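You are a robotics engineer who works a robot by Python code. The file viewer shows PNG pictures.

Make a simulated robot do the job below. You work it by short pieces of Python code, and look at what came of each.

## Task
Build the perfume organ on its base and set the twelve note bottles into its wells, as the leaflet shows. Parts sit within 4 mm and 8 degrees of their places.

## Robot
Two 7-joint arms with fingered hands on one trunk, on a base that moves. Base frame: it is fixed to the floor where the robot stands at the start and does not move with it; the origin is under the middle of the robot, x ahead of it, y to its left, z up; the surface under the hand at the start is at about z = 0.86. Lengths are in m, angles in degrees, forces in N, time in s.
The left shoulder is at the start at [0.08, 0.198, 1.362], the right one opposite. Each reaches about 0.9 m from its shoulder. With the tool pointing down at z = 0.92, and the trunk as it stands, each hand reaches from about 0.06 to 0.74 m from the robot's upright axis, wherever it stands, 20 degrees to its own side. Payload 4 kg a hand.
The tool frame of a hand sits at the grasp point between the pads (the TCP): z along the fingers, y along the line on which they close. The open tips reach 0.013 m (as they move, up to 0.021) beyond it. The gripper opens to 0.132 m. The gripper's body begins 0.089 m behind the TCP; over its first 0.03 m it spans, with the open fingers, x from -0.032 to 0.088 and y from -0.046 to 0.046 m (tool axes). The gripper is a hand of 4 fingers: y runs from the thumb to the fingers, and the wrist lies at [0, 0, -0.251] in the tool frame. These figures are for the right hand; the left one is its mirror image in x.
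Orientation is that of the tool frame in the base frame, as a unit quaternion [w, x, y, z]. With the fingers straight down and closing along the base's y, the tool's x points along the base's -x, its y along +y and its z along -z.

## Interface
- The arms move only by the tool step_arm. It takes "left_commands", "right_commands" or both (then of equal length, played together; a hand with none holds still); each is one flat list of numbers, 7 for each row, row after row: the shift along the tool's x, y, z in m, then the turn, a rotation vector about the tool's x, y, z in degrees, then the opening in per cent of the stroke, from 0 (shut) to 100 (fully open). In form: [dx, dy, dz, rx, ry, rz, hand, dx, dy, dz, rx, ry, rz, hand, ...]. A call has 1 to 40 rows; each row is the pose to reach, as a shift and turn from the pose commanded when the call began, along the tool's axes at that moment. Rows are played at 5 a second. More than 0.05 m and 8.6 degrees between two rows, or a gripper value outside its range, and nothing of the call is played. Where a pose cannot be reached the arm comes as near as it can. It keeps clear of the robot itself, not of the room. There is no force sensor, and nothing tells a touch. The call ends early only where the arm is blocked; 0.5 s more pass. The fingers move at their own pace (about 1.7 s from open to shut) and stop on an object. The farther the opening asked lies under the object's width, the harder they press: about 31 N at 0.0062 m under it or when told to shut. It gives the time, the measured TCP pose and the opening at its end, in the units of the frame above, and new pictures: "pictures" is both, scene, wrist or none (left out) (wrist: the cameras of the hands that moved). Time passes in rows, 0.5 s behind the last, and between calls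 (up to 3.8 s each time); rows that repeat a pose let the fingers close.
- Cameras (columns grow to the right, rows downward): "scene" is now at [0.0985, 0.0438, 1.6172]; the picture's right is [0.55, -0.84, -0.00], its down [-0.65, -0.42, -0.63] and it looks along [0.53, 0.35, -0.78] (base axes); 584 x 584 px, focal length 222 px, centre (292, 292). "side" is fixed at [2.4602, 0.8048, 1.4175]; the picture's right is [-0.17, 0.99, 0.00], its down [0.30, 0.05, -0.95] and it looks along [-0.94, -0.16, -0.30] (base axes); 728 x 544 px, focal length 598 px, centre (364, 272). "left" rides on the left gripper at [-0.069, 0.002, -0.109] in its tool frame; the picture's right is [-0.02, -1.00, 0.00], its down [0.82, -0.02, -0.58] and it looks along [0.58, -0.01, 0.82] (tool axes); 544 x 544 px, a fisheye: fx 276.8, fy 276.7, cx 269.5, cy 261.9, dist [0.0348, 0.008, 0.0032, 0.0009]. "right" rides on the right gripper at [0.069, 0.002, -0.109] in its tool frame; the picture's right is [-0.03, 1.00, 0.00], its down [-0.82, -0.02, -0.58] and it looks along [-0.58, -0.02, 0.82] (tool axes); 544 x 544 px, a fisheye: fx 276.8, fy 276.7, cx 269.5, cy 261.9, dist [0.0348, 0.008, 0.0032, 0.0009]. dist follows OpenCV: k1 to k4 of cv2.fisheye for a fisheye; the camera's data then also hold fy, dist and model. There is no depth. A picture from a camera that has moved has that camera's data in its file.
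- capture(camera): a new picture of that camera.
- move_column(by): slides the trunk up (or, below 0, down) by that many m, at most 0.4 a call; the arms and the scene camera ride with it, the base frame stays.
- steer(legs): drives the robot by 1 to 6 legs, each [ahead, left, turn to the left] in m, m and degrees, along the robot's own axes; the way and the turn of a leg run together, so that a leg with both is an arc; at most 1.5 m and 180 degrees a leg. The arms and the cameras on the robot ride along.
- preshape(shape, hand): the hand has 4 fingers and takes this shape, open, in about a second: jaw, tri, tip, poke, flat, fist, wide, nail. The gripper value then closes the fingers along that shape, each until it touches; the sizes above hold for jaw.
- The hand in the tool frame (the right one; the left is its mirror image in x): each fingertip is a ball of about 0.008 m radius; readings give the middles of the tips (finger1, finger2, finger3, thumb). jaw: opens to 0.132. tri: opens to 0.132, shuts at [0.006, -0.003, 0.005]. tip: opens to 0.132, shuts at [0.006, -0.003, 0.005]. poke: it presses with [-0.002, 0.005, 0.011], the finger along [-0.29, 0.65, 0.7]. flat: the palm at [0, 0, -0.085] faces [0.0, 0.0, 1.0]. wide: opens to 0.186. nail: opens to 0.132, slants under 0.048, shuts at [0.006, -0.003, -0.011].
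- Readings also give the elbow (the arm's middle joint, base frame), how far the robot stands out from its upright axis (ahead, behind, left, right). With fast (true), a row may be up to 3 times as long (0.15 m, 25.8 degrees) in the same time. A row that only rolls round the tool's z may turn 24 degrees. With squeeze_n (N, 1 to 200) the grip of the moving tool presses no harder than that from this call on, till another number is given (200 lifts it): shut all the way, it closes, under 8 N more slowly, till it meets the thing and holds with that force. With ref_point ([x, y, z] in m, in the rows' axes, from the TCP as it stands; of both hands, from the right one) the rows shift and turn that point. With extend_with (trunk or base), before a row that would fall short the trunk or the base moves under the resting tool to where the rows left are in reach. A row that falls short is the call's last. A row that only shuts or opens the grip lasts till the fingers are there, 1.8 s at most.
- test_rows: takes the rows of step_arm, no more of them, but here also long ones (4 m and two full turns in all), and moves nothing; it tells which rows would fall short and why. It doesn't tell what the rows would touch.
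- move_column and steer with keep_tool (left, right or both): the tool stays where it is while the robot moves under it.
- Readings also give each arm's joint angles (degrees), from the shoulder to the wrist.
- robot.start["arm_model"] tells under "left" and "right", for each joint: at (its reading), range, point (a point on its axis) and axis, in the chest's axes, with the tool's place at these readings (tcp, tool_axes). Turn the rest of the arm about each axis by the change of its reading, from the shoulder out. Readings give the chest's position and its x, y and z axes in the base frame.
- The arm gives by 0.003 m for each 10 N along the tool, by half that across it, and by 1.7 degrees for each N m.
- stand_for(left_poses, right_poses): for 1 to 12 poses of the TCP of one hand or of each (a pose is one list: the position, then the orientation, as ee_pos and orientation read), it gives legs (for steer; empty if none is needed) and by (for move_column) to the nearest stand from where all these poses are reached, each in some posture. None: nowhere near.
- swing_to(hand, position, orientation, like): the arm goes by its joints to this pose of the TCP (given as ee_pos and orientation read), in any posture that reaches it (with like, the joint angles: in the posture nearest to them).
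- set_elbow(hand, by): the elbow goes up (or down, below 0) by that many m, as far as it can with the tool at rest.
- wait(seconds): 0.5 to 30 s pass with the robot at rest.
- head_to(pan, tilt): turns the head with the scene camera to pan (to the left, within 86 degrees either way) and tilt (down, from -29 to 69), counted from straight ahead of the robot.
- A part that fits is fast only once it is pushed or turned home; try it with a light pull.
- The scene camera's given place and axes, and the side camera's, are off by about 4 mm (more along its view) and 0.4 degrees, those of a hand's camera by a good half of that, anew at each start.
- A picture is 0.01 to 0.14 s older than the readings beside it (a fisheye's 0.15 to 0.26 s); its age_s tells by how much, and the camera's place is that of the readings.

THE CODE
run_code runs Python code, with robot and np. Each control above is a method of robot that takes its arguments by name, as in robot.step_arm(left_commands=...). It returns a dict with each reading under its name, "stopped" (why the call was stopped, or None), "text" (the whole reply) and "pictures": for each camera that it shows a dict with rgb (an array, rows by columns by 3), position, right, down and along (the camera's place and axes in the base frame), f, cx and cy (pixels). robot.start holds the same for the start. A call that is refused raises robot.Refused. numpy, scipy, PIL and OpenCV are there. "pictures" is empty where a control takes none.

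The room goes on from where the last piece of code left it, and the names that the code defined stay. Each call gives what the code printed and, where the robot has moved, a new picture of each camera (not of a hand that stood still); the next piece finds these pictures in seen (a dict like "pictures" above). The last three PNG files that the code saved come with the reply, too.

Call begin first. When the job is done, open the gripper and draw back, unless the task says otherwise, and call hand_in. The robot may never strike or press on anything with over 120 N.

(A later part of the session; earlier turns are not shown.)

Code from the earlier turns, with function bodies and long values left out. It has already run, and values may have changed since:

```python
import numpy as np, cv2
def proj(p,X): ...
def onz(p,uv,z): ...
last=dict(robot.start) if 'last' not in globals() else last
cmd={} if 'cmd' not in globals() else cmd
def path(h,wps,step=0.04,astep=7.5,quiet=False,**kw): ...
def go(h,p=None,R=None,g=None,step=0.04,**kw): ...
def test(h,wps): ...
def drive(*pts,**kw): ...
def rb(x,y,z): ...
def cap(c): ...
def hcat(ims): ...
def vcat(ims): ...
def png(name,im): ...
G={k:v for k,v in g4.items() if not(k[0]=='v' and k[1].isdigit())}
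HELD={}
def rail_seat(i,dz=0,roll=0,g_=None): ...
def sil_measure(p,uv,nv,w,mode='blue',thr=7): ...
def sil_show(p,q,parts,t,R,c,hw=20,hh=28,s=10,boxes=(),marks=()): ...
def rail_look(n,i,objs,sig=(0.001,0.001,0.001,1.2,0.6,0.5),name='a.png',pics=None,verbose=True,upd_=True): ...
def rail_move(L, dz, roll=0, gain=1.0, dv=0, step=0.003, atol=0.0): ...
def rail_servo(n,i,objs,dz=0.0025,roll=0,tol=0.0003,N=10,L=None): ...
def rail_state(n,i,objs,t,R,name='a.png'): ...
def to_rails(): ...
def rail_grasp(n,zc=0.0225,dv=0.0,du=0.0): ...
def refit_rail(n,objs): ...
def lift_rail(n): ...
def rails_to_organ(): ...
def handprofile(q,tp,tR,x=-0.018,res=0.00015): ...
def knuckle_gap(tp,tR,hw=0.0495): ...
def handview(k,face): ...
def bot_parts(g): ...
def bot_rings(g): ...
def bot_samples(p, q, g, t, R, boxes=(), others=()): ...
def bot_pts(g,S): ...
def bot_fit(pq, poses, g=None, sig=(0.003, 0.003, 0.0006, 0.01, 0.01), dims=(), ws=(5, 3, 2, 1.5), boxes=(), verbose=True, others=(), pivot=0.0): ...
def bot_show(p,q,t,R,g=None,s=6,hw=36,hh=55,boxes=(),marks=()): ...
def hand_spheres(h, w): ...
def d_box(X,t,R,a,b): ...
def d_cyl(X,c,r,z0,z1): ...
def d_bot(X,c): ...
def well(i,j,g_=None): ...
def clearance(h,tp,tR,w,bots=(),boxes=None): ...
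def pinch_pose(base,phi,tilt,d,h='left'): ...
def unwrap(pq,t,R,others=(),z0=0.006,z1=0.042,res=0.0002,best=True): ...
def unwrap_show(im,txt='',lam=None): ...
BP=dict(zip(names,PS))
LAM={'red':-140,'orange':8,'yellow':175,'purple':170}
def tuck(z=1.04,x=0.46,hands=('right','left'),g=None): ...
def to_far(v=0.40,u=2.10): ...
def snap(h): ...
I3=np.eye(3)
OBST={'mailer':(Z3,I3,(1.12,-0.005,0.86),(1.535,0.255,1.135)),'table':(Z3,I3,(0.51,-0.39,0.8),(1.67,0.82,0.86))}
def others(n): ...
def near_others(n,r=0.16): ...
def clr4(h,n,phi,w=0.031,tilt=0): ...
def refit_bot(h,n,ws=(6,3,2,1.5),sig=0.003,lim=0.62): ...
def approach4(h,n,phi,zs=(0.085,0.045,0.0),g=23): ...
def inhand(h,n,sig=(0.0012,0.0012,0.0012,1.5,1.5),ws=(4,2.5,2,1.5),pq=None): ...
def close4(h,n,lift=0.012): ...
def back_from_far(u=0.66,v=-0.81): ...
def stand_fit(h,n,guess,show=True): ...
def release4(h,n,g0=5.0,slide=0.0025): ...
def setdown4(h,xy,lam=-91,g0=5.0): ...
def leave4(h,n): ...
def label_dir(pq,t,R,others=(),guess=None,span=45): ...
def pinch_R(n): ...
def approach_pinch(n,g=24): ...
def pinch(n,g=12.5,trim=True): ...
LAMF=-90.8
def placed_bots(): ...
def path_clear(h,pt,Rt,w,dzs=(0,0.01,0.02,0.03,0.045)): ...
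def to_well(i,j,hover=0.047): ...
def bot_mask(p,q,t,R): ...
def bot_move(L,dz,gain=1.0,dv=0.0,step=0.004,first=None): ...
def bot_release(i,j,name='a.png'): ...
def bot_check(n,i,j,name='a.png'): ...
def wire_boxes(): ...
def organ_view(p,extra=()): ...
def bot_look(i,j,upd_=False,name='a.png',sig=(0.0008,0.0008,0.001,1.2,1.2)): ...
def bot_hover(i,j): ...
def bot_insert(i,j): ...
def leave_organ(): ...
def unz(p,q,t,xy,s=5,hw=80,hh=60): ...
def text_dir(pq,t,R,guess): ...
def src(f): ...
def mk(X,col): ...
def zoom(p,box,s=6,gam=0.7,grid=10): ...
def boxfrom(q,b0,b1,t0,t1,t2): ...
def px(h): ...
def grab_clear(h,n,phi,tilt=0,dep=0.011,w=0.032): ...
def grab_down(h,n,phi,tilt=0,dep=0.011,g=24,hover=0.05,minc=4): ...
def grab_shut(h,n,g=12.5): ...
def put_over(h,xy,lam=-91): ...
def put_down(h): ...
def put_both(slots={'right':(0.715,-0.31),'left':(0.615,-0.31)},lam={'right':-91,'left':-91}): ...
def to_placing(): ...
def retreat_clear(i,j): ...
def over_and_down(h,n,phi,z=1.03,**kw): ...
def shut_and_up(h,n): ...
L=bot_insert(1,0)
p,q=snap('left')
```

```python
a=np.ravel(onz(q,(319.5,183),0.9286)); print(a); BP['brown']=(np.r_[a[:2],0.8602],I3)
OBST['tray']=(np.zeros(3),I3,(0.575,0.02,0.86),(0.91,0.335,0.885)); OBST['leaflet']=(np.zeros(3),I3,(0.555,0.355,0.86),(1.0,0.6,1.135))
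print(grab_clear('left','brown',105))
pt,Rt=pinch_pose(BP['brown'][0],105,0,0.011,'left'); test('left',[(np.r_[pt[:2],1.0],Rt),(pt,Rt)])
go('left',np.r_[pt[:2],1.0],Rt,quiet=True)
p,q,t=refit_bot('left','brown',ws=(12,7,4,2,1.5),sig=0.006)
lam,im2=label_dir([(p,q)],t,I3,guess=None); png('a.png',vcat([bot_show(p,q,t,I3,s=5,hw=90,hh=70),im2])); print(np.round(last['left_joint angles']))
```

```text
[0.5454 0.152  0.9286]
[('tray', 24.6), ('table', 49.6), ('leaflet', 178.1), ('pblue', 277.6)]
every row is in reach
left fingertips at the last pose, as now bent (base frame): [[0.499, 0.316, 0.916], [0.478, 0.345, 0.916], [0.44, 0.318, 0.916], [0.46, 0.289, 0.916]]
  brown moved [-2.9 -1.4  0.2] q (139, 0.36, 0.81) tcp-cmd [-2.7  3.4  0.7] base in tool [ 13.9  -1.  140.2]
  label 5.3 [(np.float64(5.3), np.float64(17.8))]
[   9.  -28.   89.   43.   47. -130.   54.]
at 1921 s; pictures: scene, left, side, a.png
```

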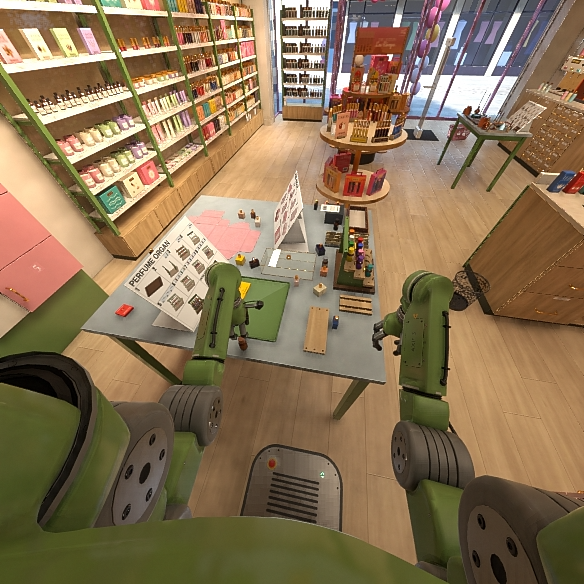

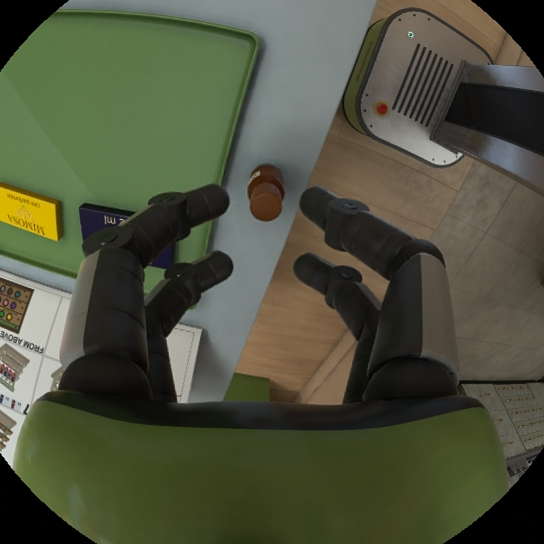

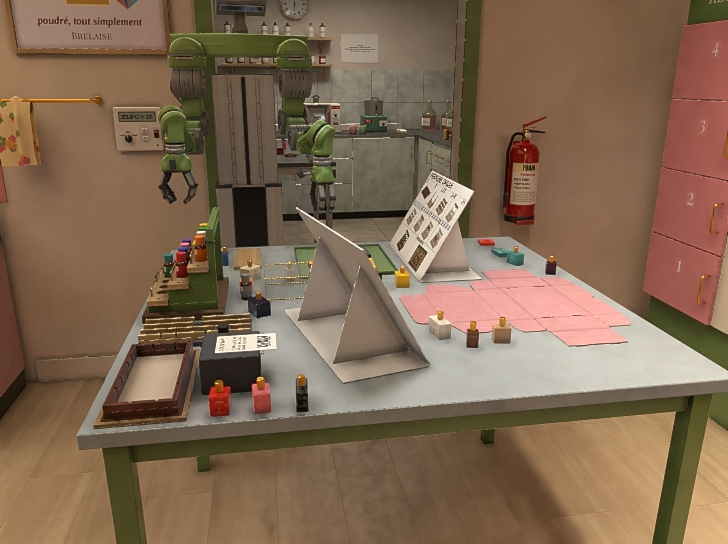

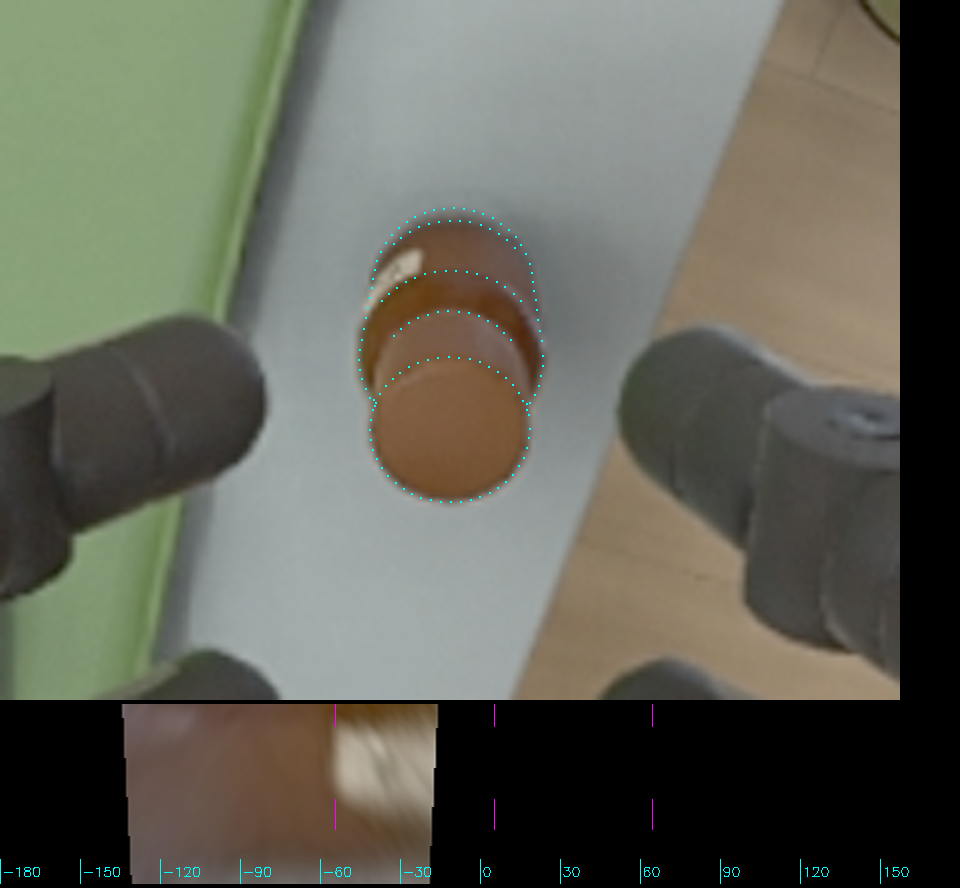

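```python
LAM['brown']=lam; lam=over_and_down('left','brown',112,z=1.0)
```

```text
clear [('tray', 24.6), ('table', 49.6), ('leaflet', 173.8), ('pblue', 276.5)]
  brown moved [ 2.7 -0.4 -0.2] q (164, 0.27, 0.85) tcp-cmd [ 0.7  5.3 -2.3] base in tool [ 12.2   0.2 110.3]
  brown moved [-0.8  0.3  0.5] q (200, 0.31, 0.81) tcp-cmd [-0.3 -0.4  1.7] base in tool [19.1 -0.5 87.6]
  brown moved [-0.3 -0.5  0.2] q (229, 0.27, 0.8) tcp-cmd [-1.1 -0.4 -1.3] base in tool [17.7  0.6 60.8]
  cap - pinch (tool) mm [-0.4  0.8 -1.4]
  brown moved [-0.3 -1.2  0.5] q (222, 0.35, 0.8) tcp-cmd [-0.8 -1.2 -0.6] base in tool [18.  -0.4 62.2]
  cap - pinch (tool) mm [-0.2 -0.4  0.3]
  label 5.0 [(np.float64(5.0), np.float64(17.9))]
at 1927 s; pictures: scene, left, side, a.png
```

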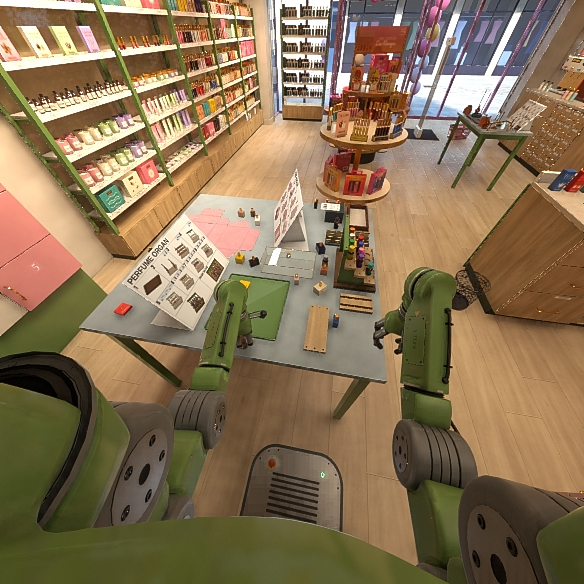

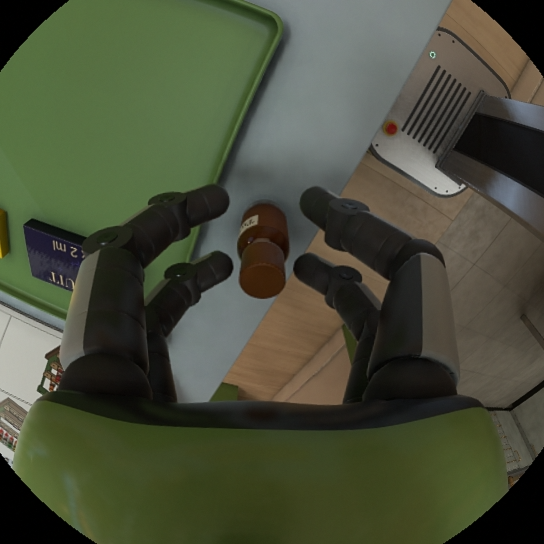

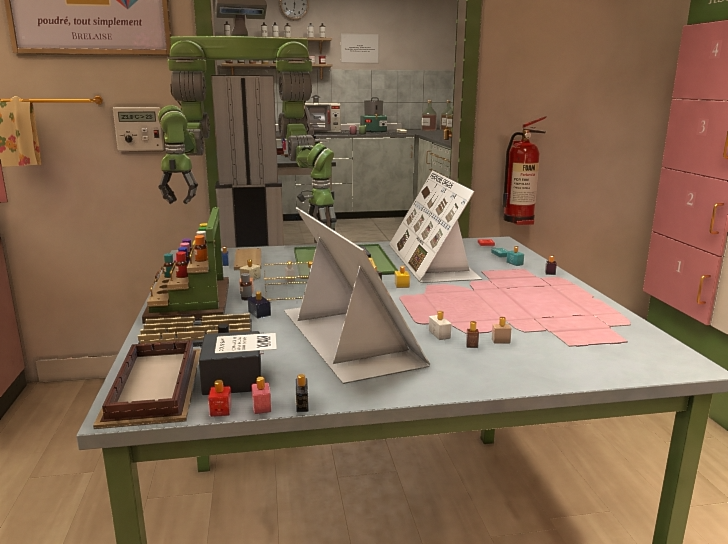

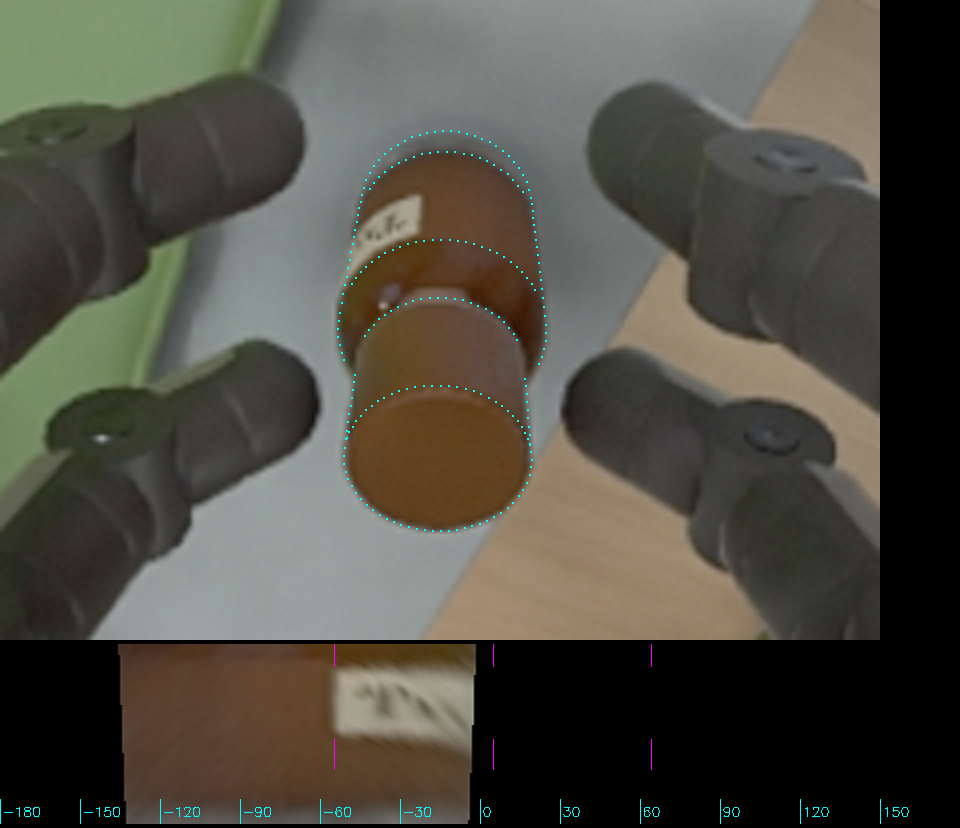

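```python
LAM['brown']=lam; im=shut_and_up('left','brown')
drive((0.14,-0.53,0))
put_both(slots={'left':(0.66,-0.31)})
```

```text
brown in tool [18.   0.  63.1] axis [-0.2 -0.4] world tilt [-0.4 -0.2] q (142, 0.32, 0.75) w 0.0178
robot [ 0.143 -0.532 -0.1  ] out [0.522, 0.275, 0.279, 0.286]
brown clear [('table', 50.1), ('pblue', 72.7), ('rack', 100.0)]
  brown in tool [18.1 -0.2 62.7] axis [-0.4 -0.4] world tilt [0.  0.2] q (128, 0.28, 0.86) w 0.017
  in-hand height change mm 0.0
  brown moved [-0.1  0.1  0.1] q (179, 0.28, 0.89) tcp-cmd [-0.8 -1.   2.5] base in tool [19.1 -0.6 93.3]
at 1962 s; pictures: scene, right, left, side, a.png
```

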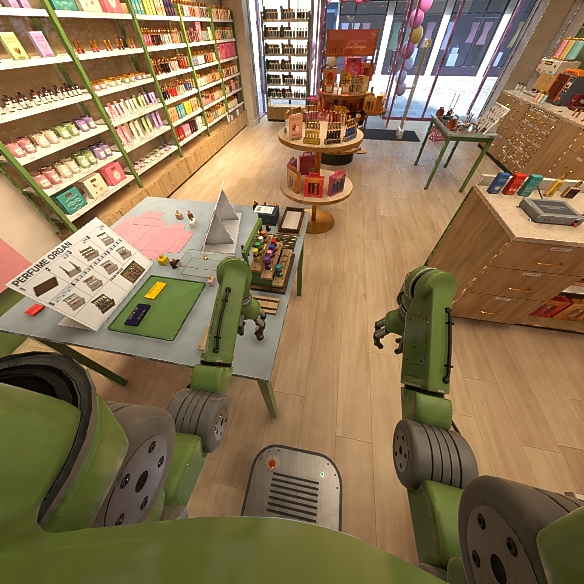

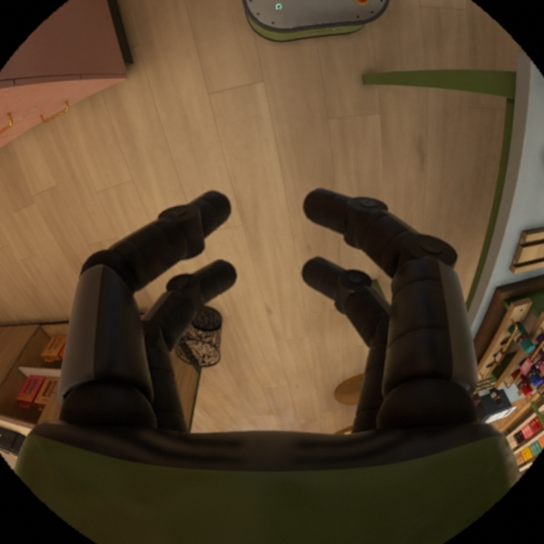

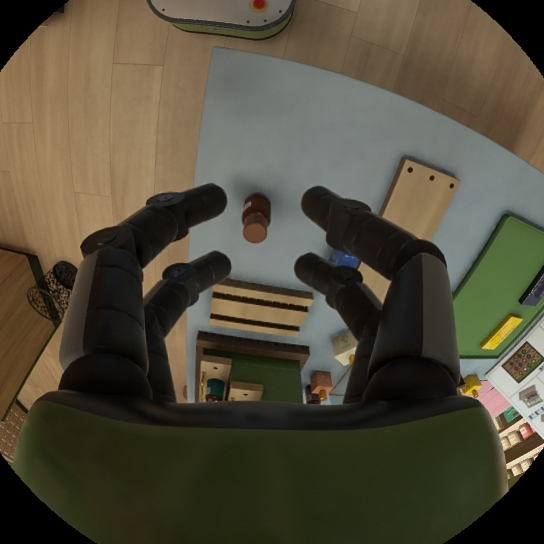

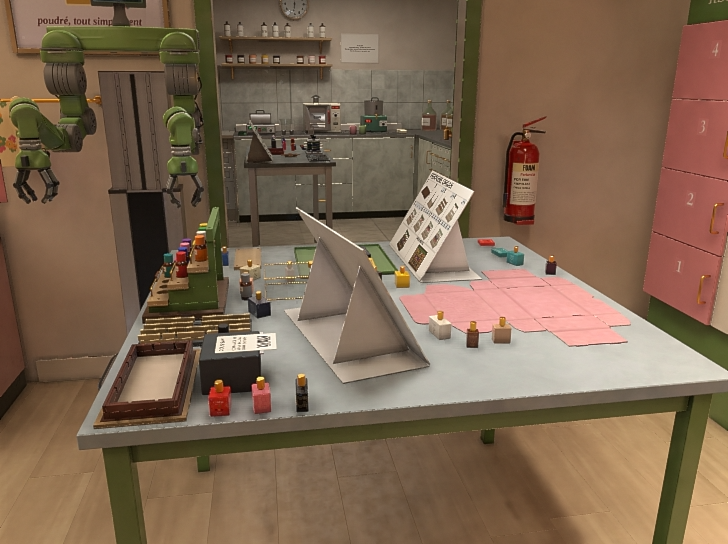

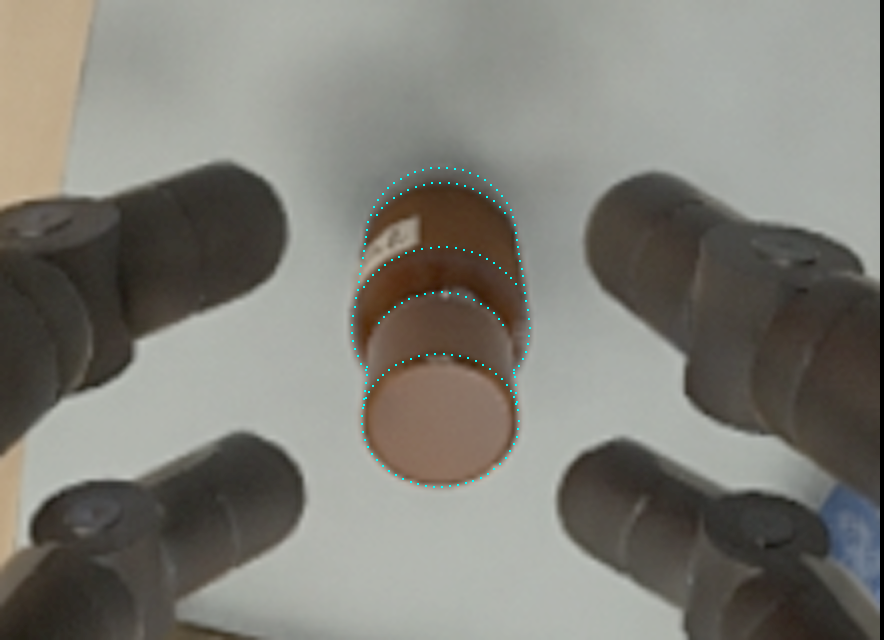

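```python
drive((0.20,-0.80,0),(0.55,-0.87,0),(0.66,-0.89,90),(1.03,-0.885,90)); go('right',rb(0.45,-0.32,1.04),quiet=True)
PSI=21
im=approach_pinch('brown'); im2=pinch('brown'); png('b.png',hcat([im,im2]))
assert retreat_clear(1,1)>1
L=bot_hover(1,1)
```

```text
robot [ 0.197 -0.793 -0.5  ] out [0.522, 0.275, 0.282, 0.288]
robot [ 0.539 -0.872 -0.2  ] out [0.524, 0.275, 0.284, 0.286]
robot [ 0.668 -0.89  86.8  ] out [0.521, 0.275, 0.284, 0.286]
robot [ 1.029 -0.888 90.1  ] out [0.522, 0.275, 0.283, 0.287]
 clear [('table', 43.3), ('rack', 63.4), ('pblue', 84.8)]
  brown moved [ 0.3 -2.6  0. ] q (187, 0.35, 0.79) tcp-cmd [-1.7  0.8  1. ] base in tool [-13.9   0.5 111.7]
  label -88.8 [(np.float64(-88.8), np.float64(15.4))]
  brown moved [-0.9  2.5  0.2] q (209, 0.36, 0.78) tcp-cmd [ 0.5  0.4 -0.1] base in tool [-1.3 -0.2 84.9]
  brown moved [ 1.8 -0.7 -0.7] q (232, 0.41, 0.77) tcp-cmd [ 0.4  1.8 -2. ] base in tool [-0.3  0.6 61.4]
  cap - pinch (tool) mm [-2.3  0.4 -2.6]
  brown moved [-1.9  0.2  0.8] q (227, 0.36, 0.84) tcp-cmd [-1.7  1.  -0.6] base in tool [ 2.   0.8 63.3]
  cap - pinch (tool) mm [-0.3  0.7  0.8]
  label -88.7 [(np.float64(-88.7), np.float64(12.3))]
  brown in tool [ 3.2  0.9 64. ] axis [13.7 -1.3] world tilt [-0.5 -1.7] q (125, 0.3, 0.86) w 0.0167
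  tips [[-19.0, 16.0, 5.0], [18.0, 16.0, 5.0], [17.0, -17.0, 5.0], [-18.0, -16.0, 6.0]]
 retreat [[('teal', 3.6), ('rail_pink', 5.7)], [('teal', 10.4), ('rail_pink', 12.9)], [('teal', 29.2), ('rail_pink', 32.0)]]
 path clear [('teal', 6.1), ('rail_pink', 7.2), ('rail_brown', 7.3), ('shelf_2', 13.1)]
  base-well [ -0.7 -16.1  46.6] fit [ -1.2 -16.4  46.9] tilt [0.7 0.2] | tcp-cmd [-0.4 -0.9  0.3] (513, 0.34) (133, 0.3, 0.8) [('blue', 37.3), ('teal', 37.4)]
  base-well [-0.7 -0.9 33.7] fit [-0.9 -0.8 34. ] tilt [ 0.5 -0.2] | tcp-cmd [-0.6 -0.2 -0.3] (545, 0.37) (124, 0.28, 0.83) [('rail_pink', 19.9), ('blue', 21.4)]
  base-well [ 0.9  0.4 11.6] fit [ 0.8 -1.1 11.9] tilt [0.5 1.1] | tcp-cmd [ 1.3  0.6 -1. ] (488, 0.38) (99, 0.31, 0.78) [('rail_pink', 8.6), ('teal', 10.8)]
  base-well [ 0.8  0.6 11.5] fit [ 0.6 -0.5 12. ] tilt [0.  0.7] | tcp-cmd [-0.1  0.4 -0.2] (498, 0.41) (96, 0.36, 0.73) [('rail_pink', 8.8), ('teal', 10.0)]
  base-well [ 0.7  0.5 11.4] fit [-0.  -1.9 11.7] tilt [0.5 1.9] | tcp-cmd [ 0.5  0.4 -0.4] (483, 0.37) (93, 0.51, 0.66) [('rail_pink', 8.3), ('teal', 10.1)]
  base-well [-0.5  0.1 12.5] fit [-1.3 -0.8 12.6] tilt [0.3 0.7] | tcp-cmd [-0.9 -0.2  0.7] (498, 0.39) (92, 0.26, 0.79) [('rail_pink', 9.4), ('teal', 9.5)]
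at 2000 s; pictures: scene, right, left, side, b.png, a.png
```

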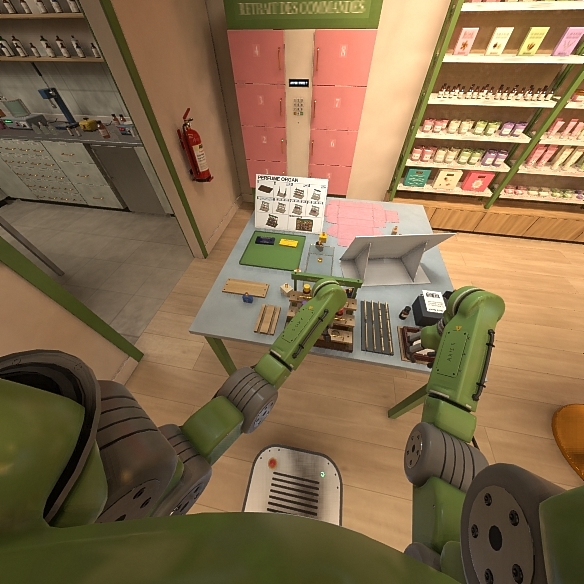

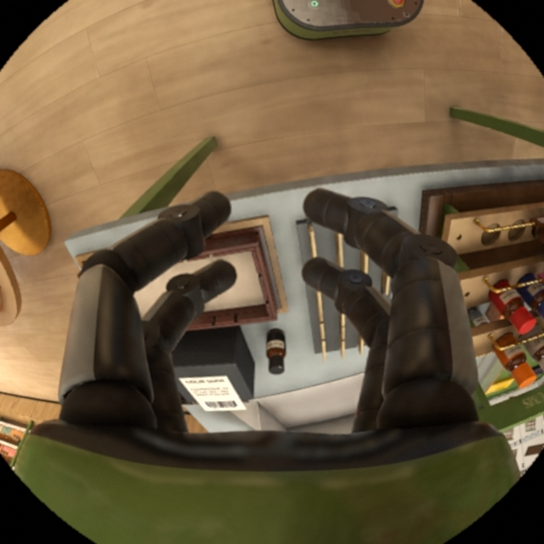

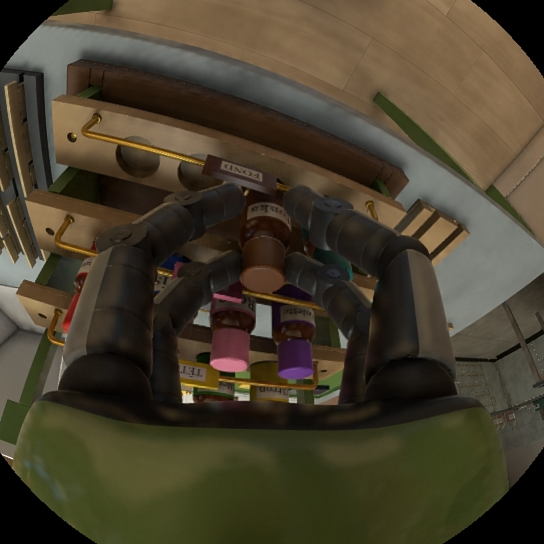

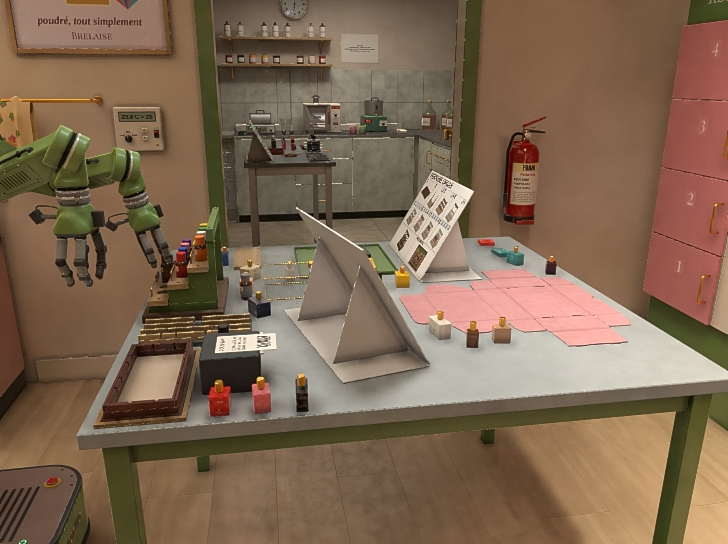

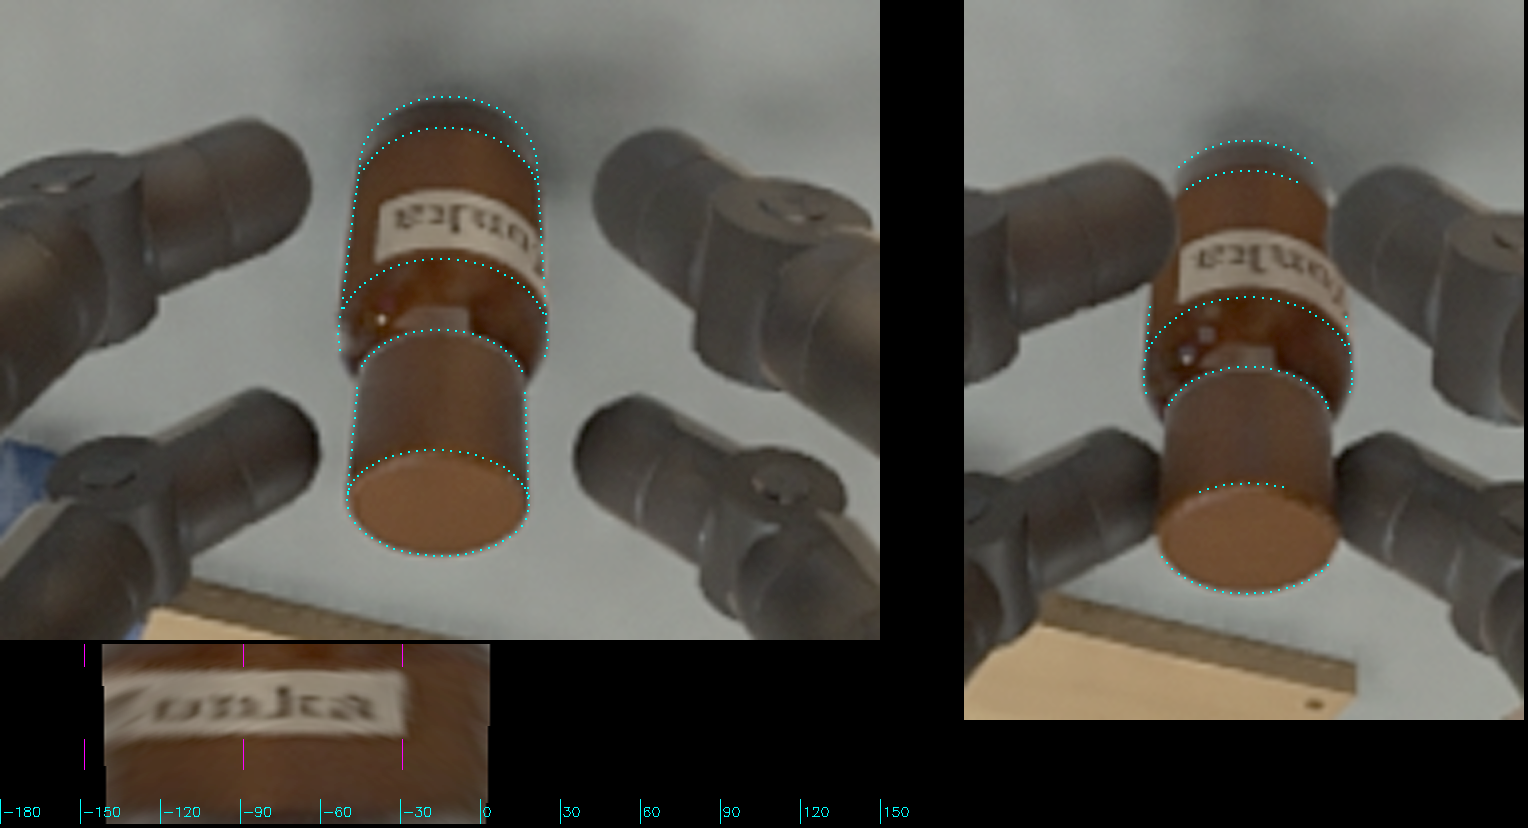

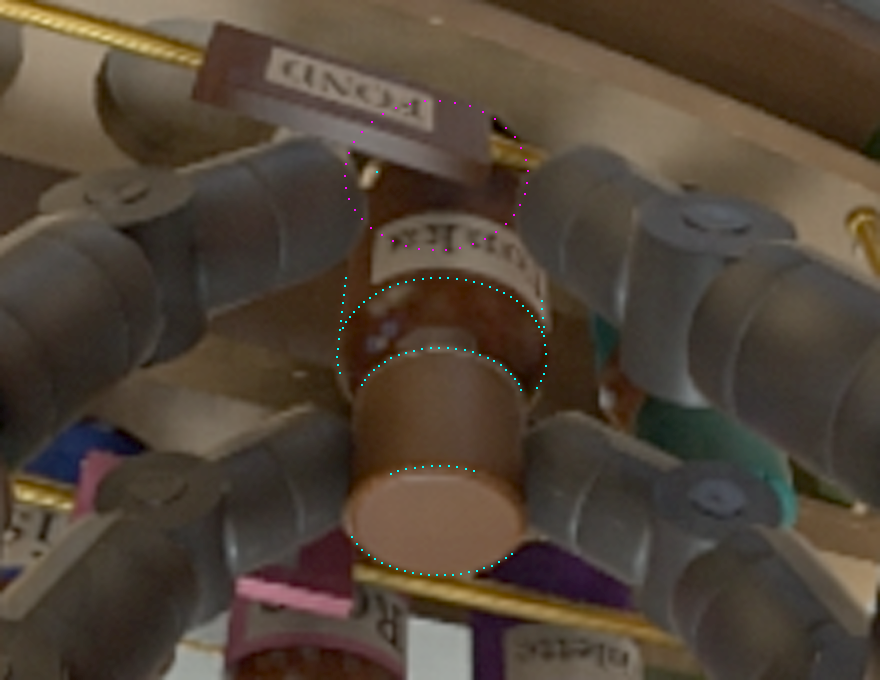

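```python
L=bot_look.last; L['e']=np.r_[(0.7*L['e'][:2]+0.3*(L['tf']-L['W'])[:2]),L['e'][2]]
L=bot_insert(1,1); im=bot_release(1,1); LAM['brown']=LAMF
```

```text
base-well [0.2 0.  7.4] fit [ 0.8 -0.3  8.2] tilt [-0.9  0.2] | tcp-cmd [ 0.1 -0.4  3.3] (473, 0.39) (96, 0.26, 0.8) [('rail_pink', 7.8), ('teal', 8.1)]
Traceback (most recent call last):
  File "code218", line 2, in <module>
    L=bot_insert(1,1); im=bot_release(1,1); LAM['brown']=LAMF
  File "code161", line 34, in bot_insert
    if L['tf'][2]-L['W'][2]>0.0062 or L['e'][2]>0.0062: raise RuntimeError('not entered')
                                                        ^^^^^^^^^^^^^^^^^^^^^^^^^^^^^^^^^
RuntimeError: not entered
at 2002 s; pictures: scene, left, side, a.png
```

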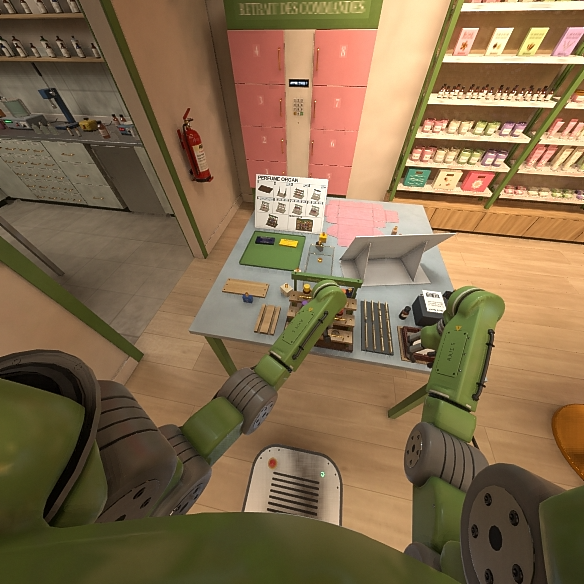

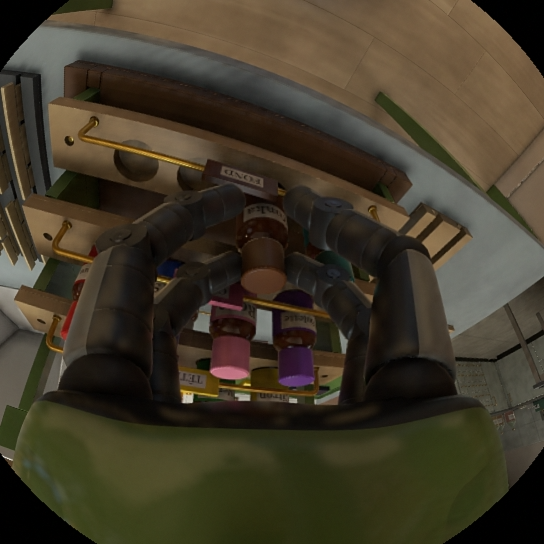

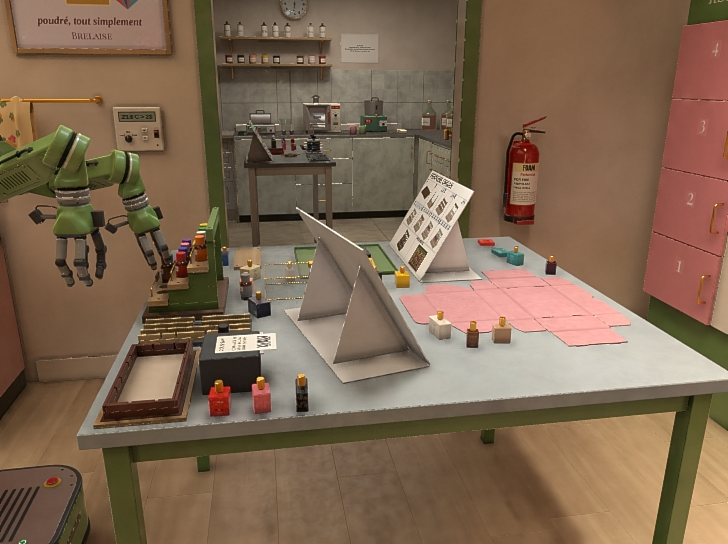

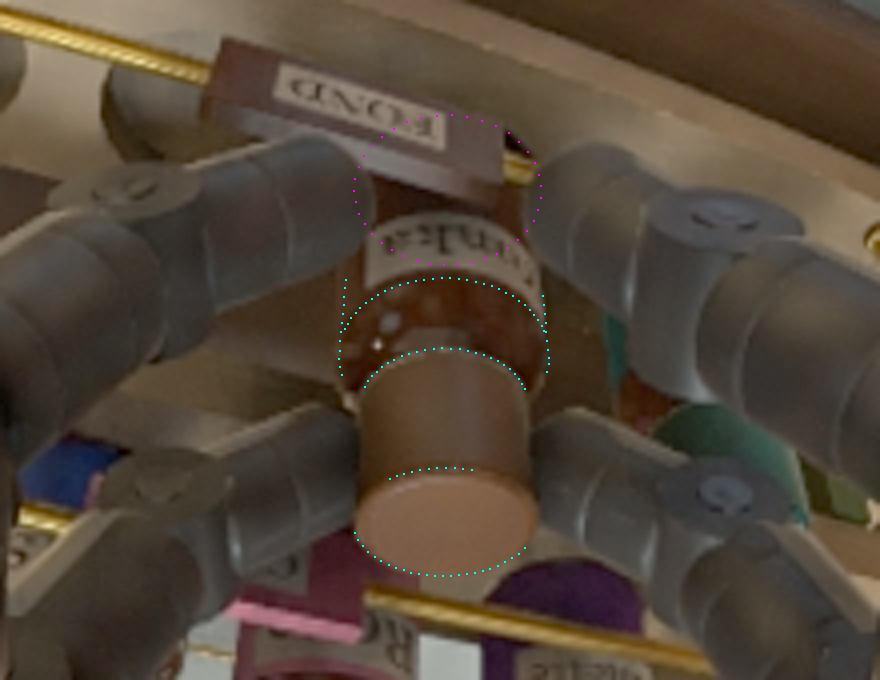

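```python
go('left',cmd['left'][0]+[0,0,0.007],step=0.002,quiet=True)
L=bot_look(1,1,name='a.png'); L=bot_look(1,1,name='b.png',sig=(0.001,0.001,0.001,2,2))
p=cap('left'); png('c.png',zoom(p,(190,140,340,310),7,0.5))
print(G['sWr'],G['Br'],HELD['left'])
```

```text
base-well [ 0.2 -1.6 12. ] fit [-0.2 -3.8 12.4] tilt [0.3 1.8] | tcp-cmd [ 0.2 -1.7  1. ] (506, 0.35) (102, 0.59, 0.7) [('teal', 10.2), ('rail_pink', 10.5)]
  base-well [ 0.2 -1.6 12.1] fit [ 1.3 -4.9 12.8] tilt [-0.8  2.8] | tcp-cmd [ 0.2 -1.7  1.1] (507, 0.32) (101, 0.4, 0.67) [('teal', 10.3), ('rail_pink', 10.6)]
0.015615713799867616 0.0148 ('brown', array([0.0031, 0.0004, 0.0637]), array([[-0.9083, -0.343 ,  0.2393],
       [-0.3566,  0.9342, -0.0145],
       [-0.2186, -0.0985, -0.9708]]))
at 2004 s; pictures: scene, left, side, a.png, b.png, c.png
```

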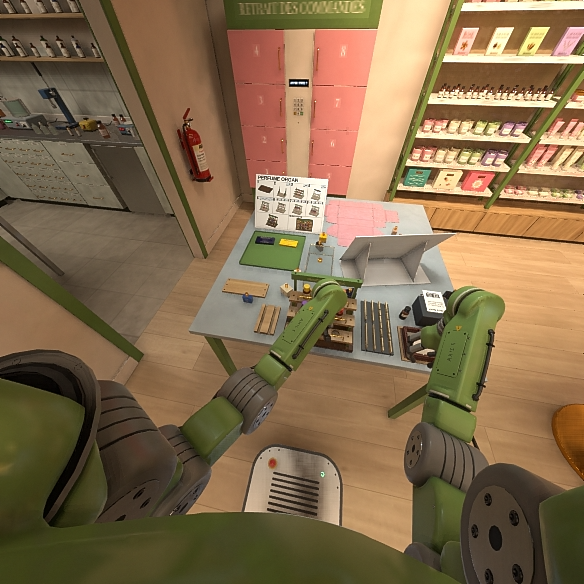

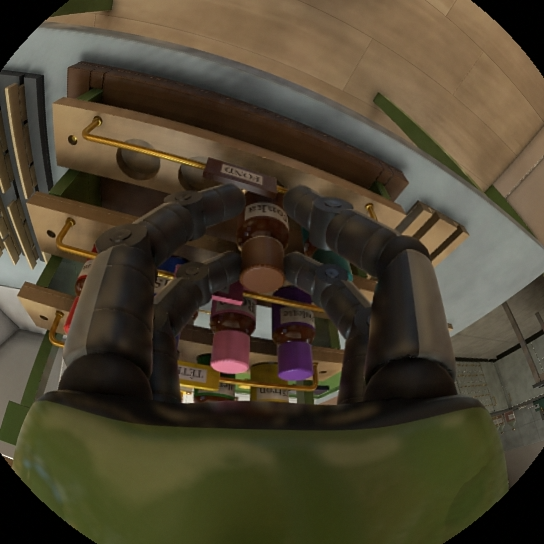

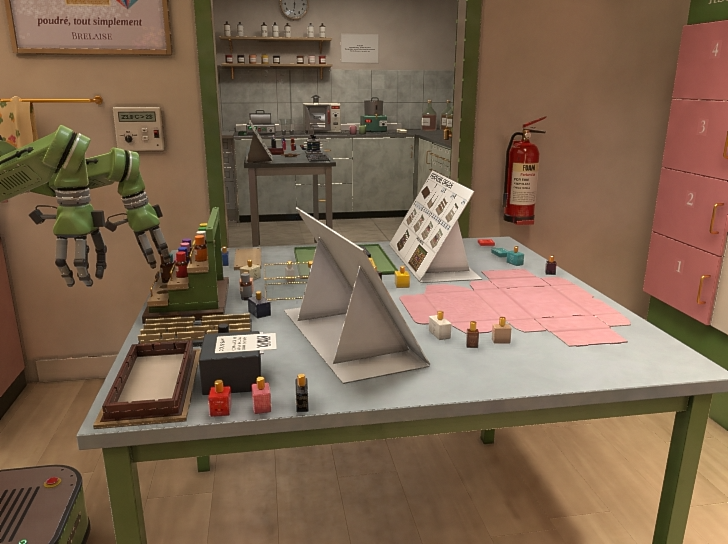

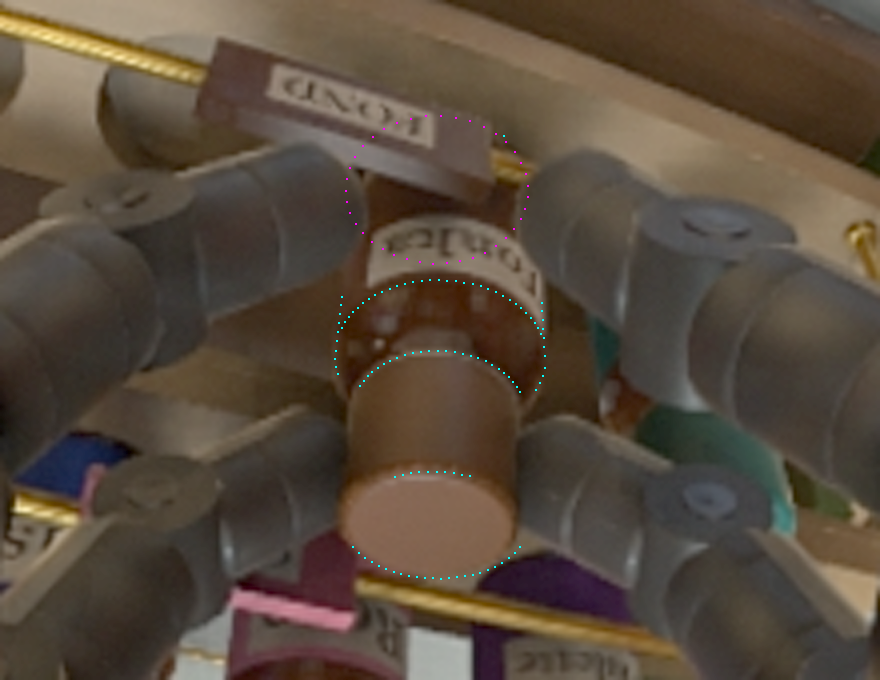

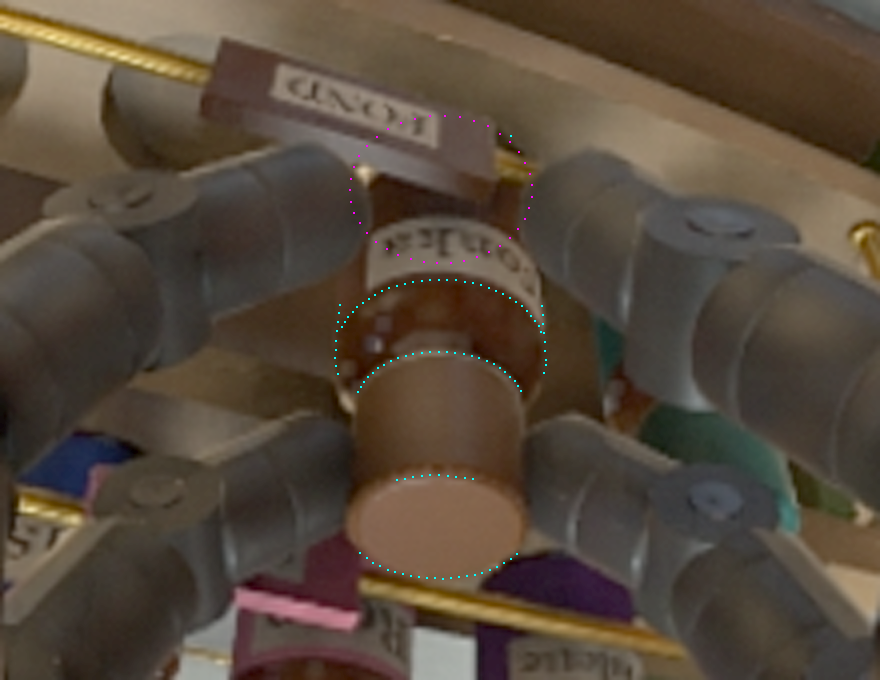

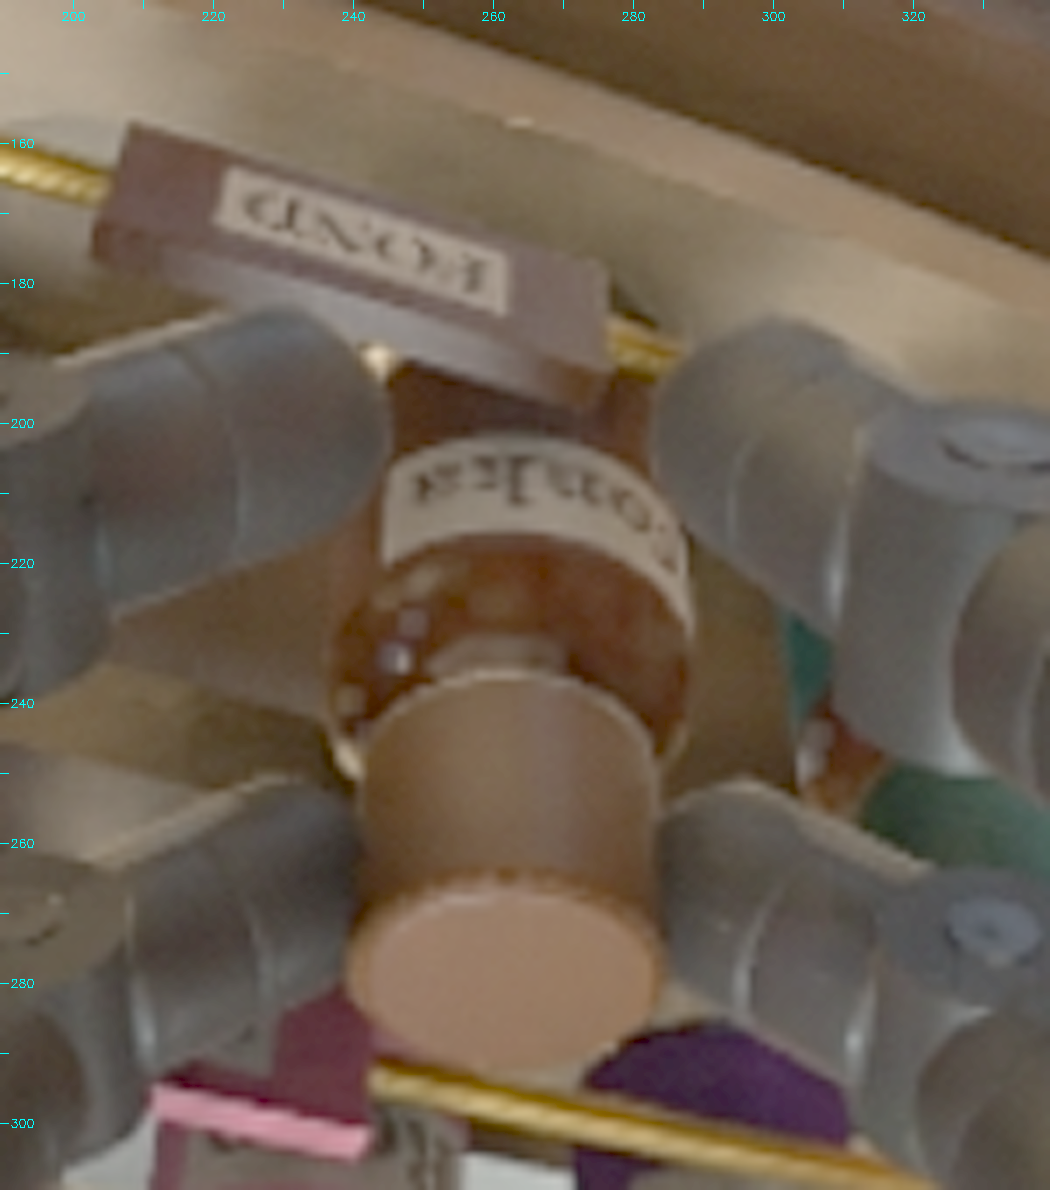

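```python
p0,R0=cmd['left']
path('left',[(p0+[0,0,0.036],None,None,0.006),(p0+[0,-0.03,0.05],None,None,0.015),([0.93,-0.39,1.035],None,None,0.03),([0.72,-0.33,1.0],None,None,0.03),([0.70,-0.30,0.95],None,None,0.02)],quiet=True)
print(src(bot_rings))
H_=HELD['left']; ims=[]
for k in range(3):
    HELD['left']=H_; ims.append(inhand('left','brown',sig=(0.002,0.002,0.0012,3,3)))
png('a.png',hcat(ims))
```

```text
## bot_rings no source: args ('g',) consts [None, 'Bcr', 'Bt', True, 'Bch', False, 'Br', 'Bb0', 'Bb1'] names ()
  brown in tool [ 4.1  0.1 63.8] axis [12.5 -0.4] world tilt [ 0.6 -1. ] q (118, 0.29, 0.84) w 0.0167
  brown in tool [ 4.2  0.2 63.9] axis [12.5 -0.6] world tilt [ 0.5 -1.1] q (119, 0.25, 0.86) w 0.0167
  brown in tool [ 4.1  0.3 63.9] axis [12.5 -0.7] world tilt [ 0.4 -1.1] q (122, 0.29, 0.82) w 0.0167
at 2012 s; pictures: scene, left, side, a.png
```

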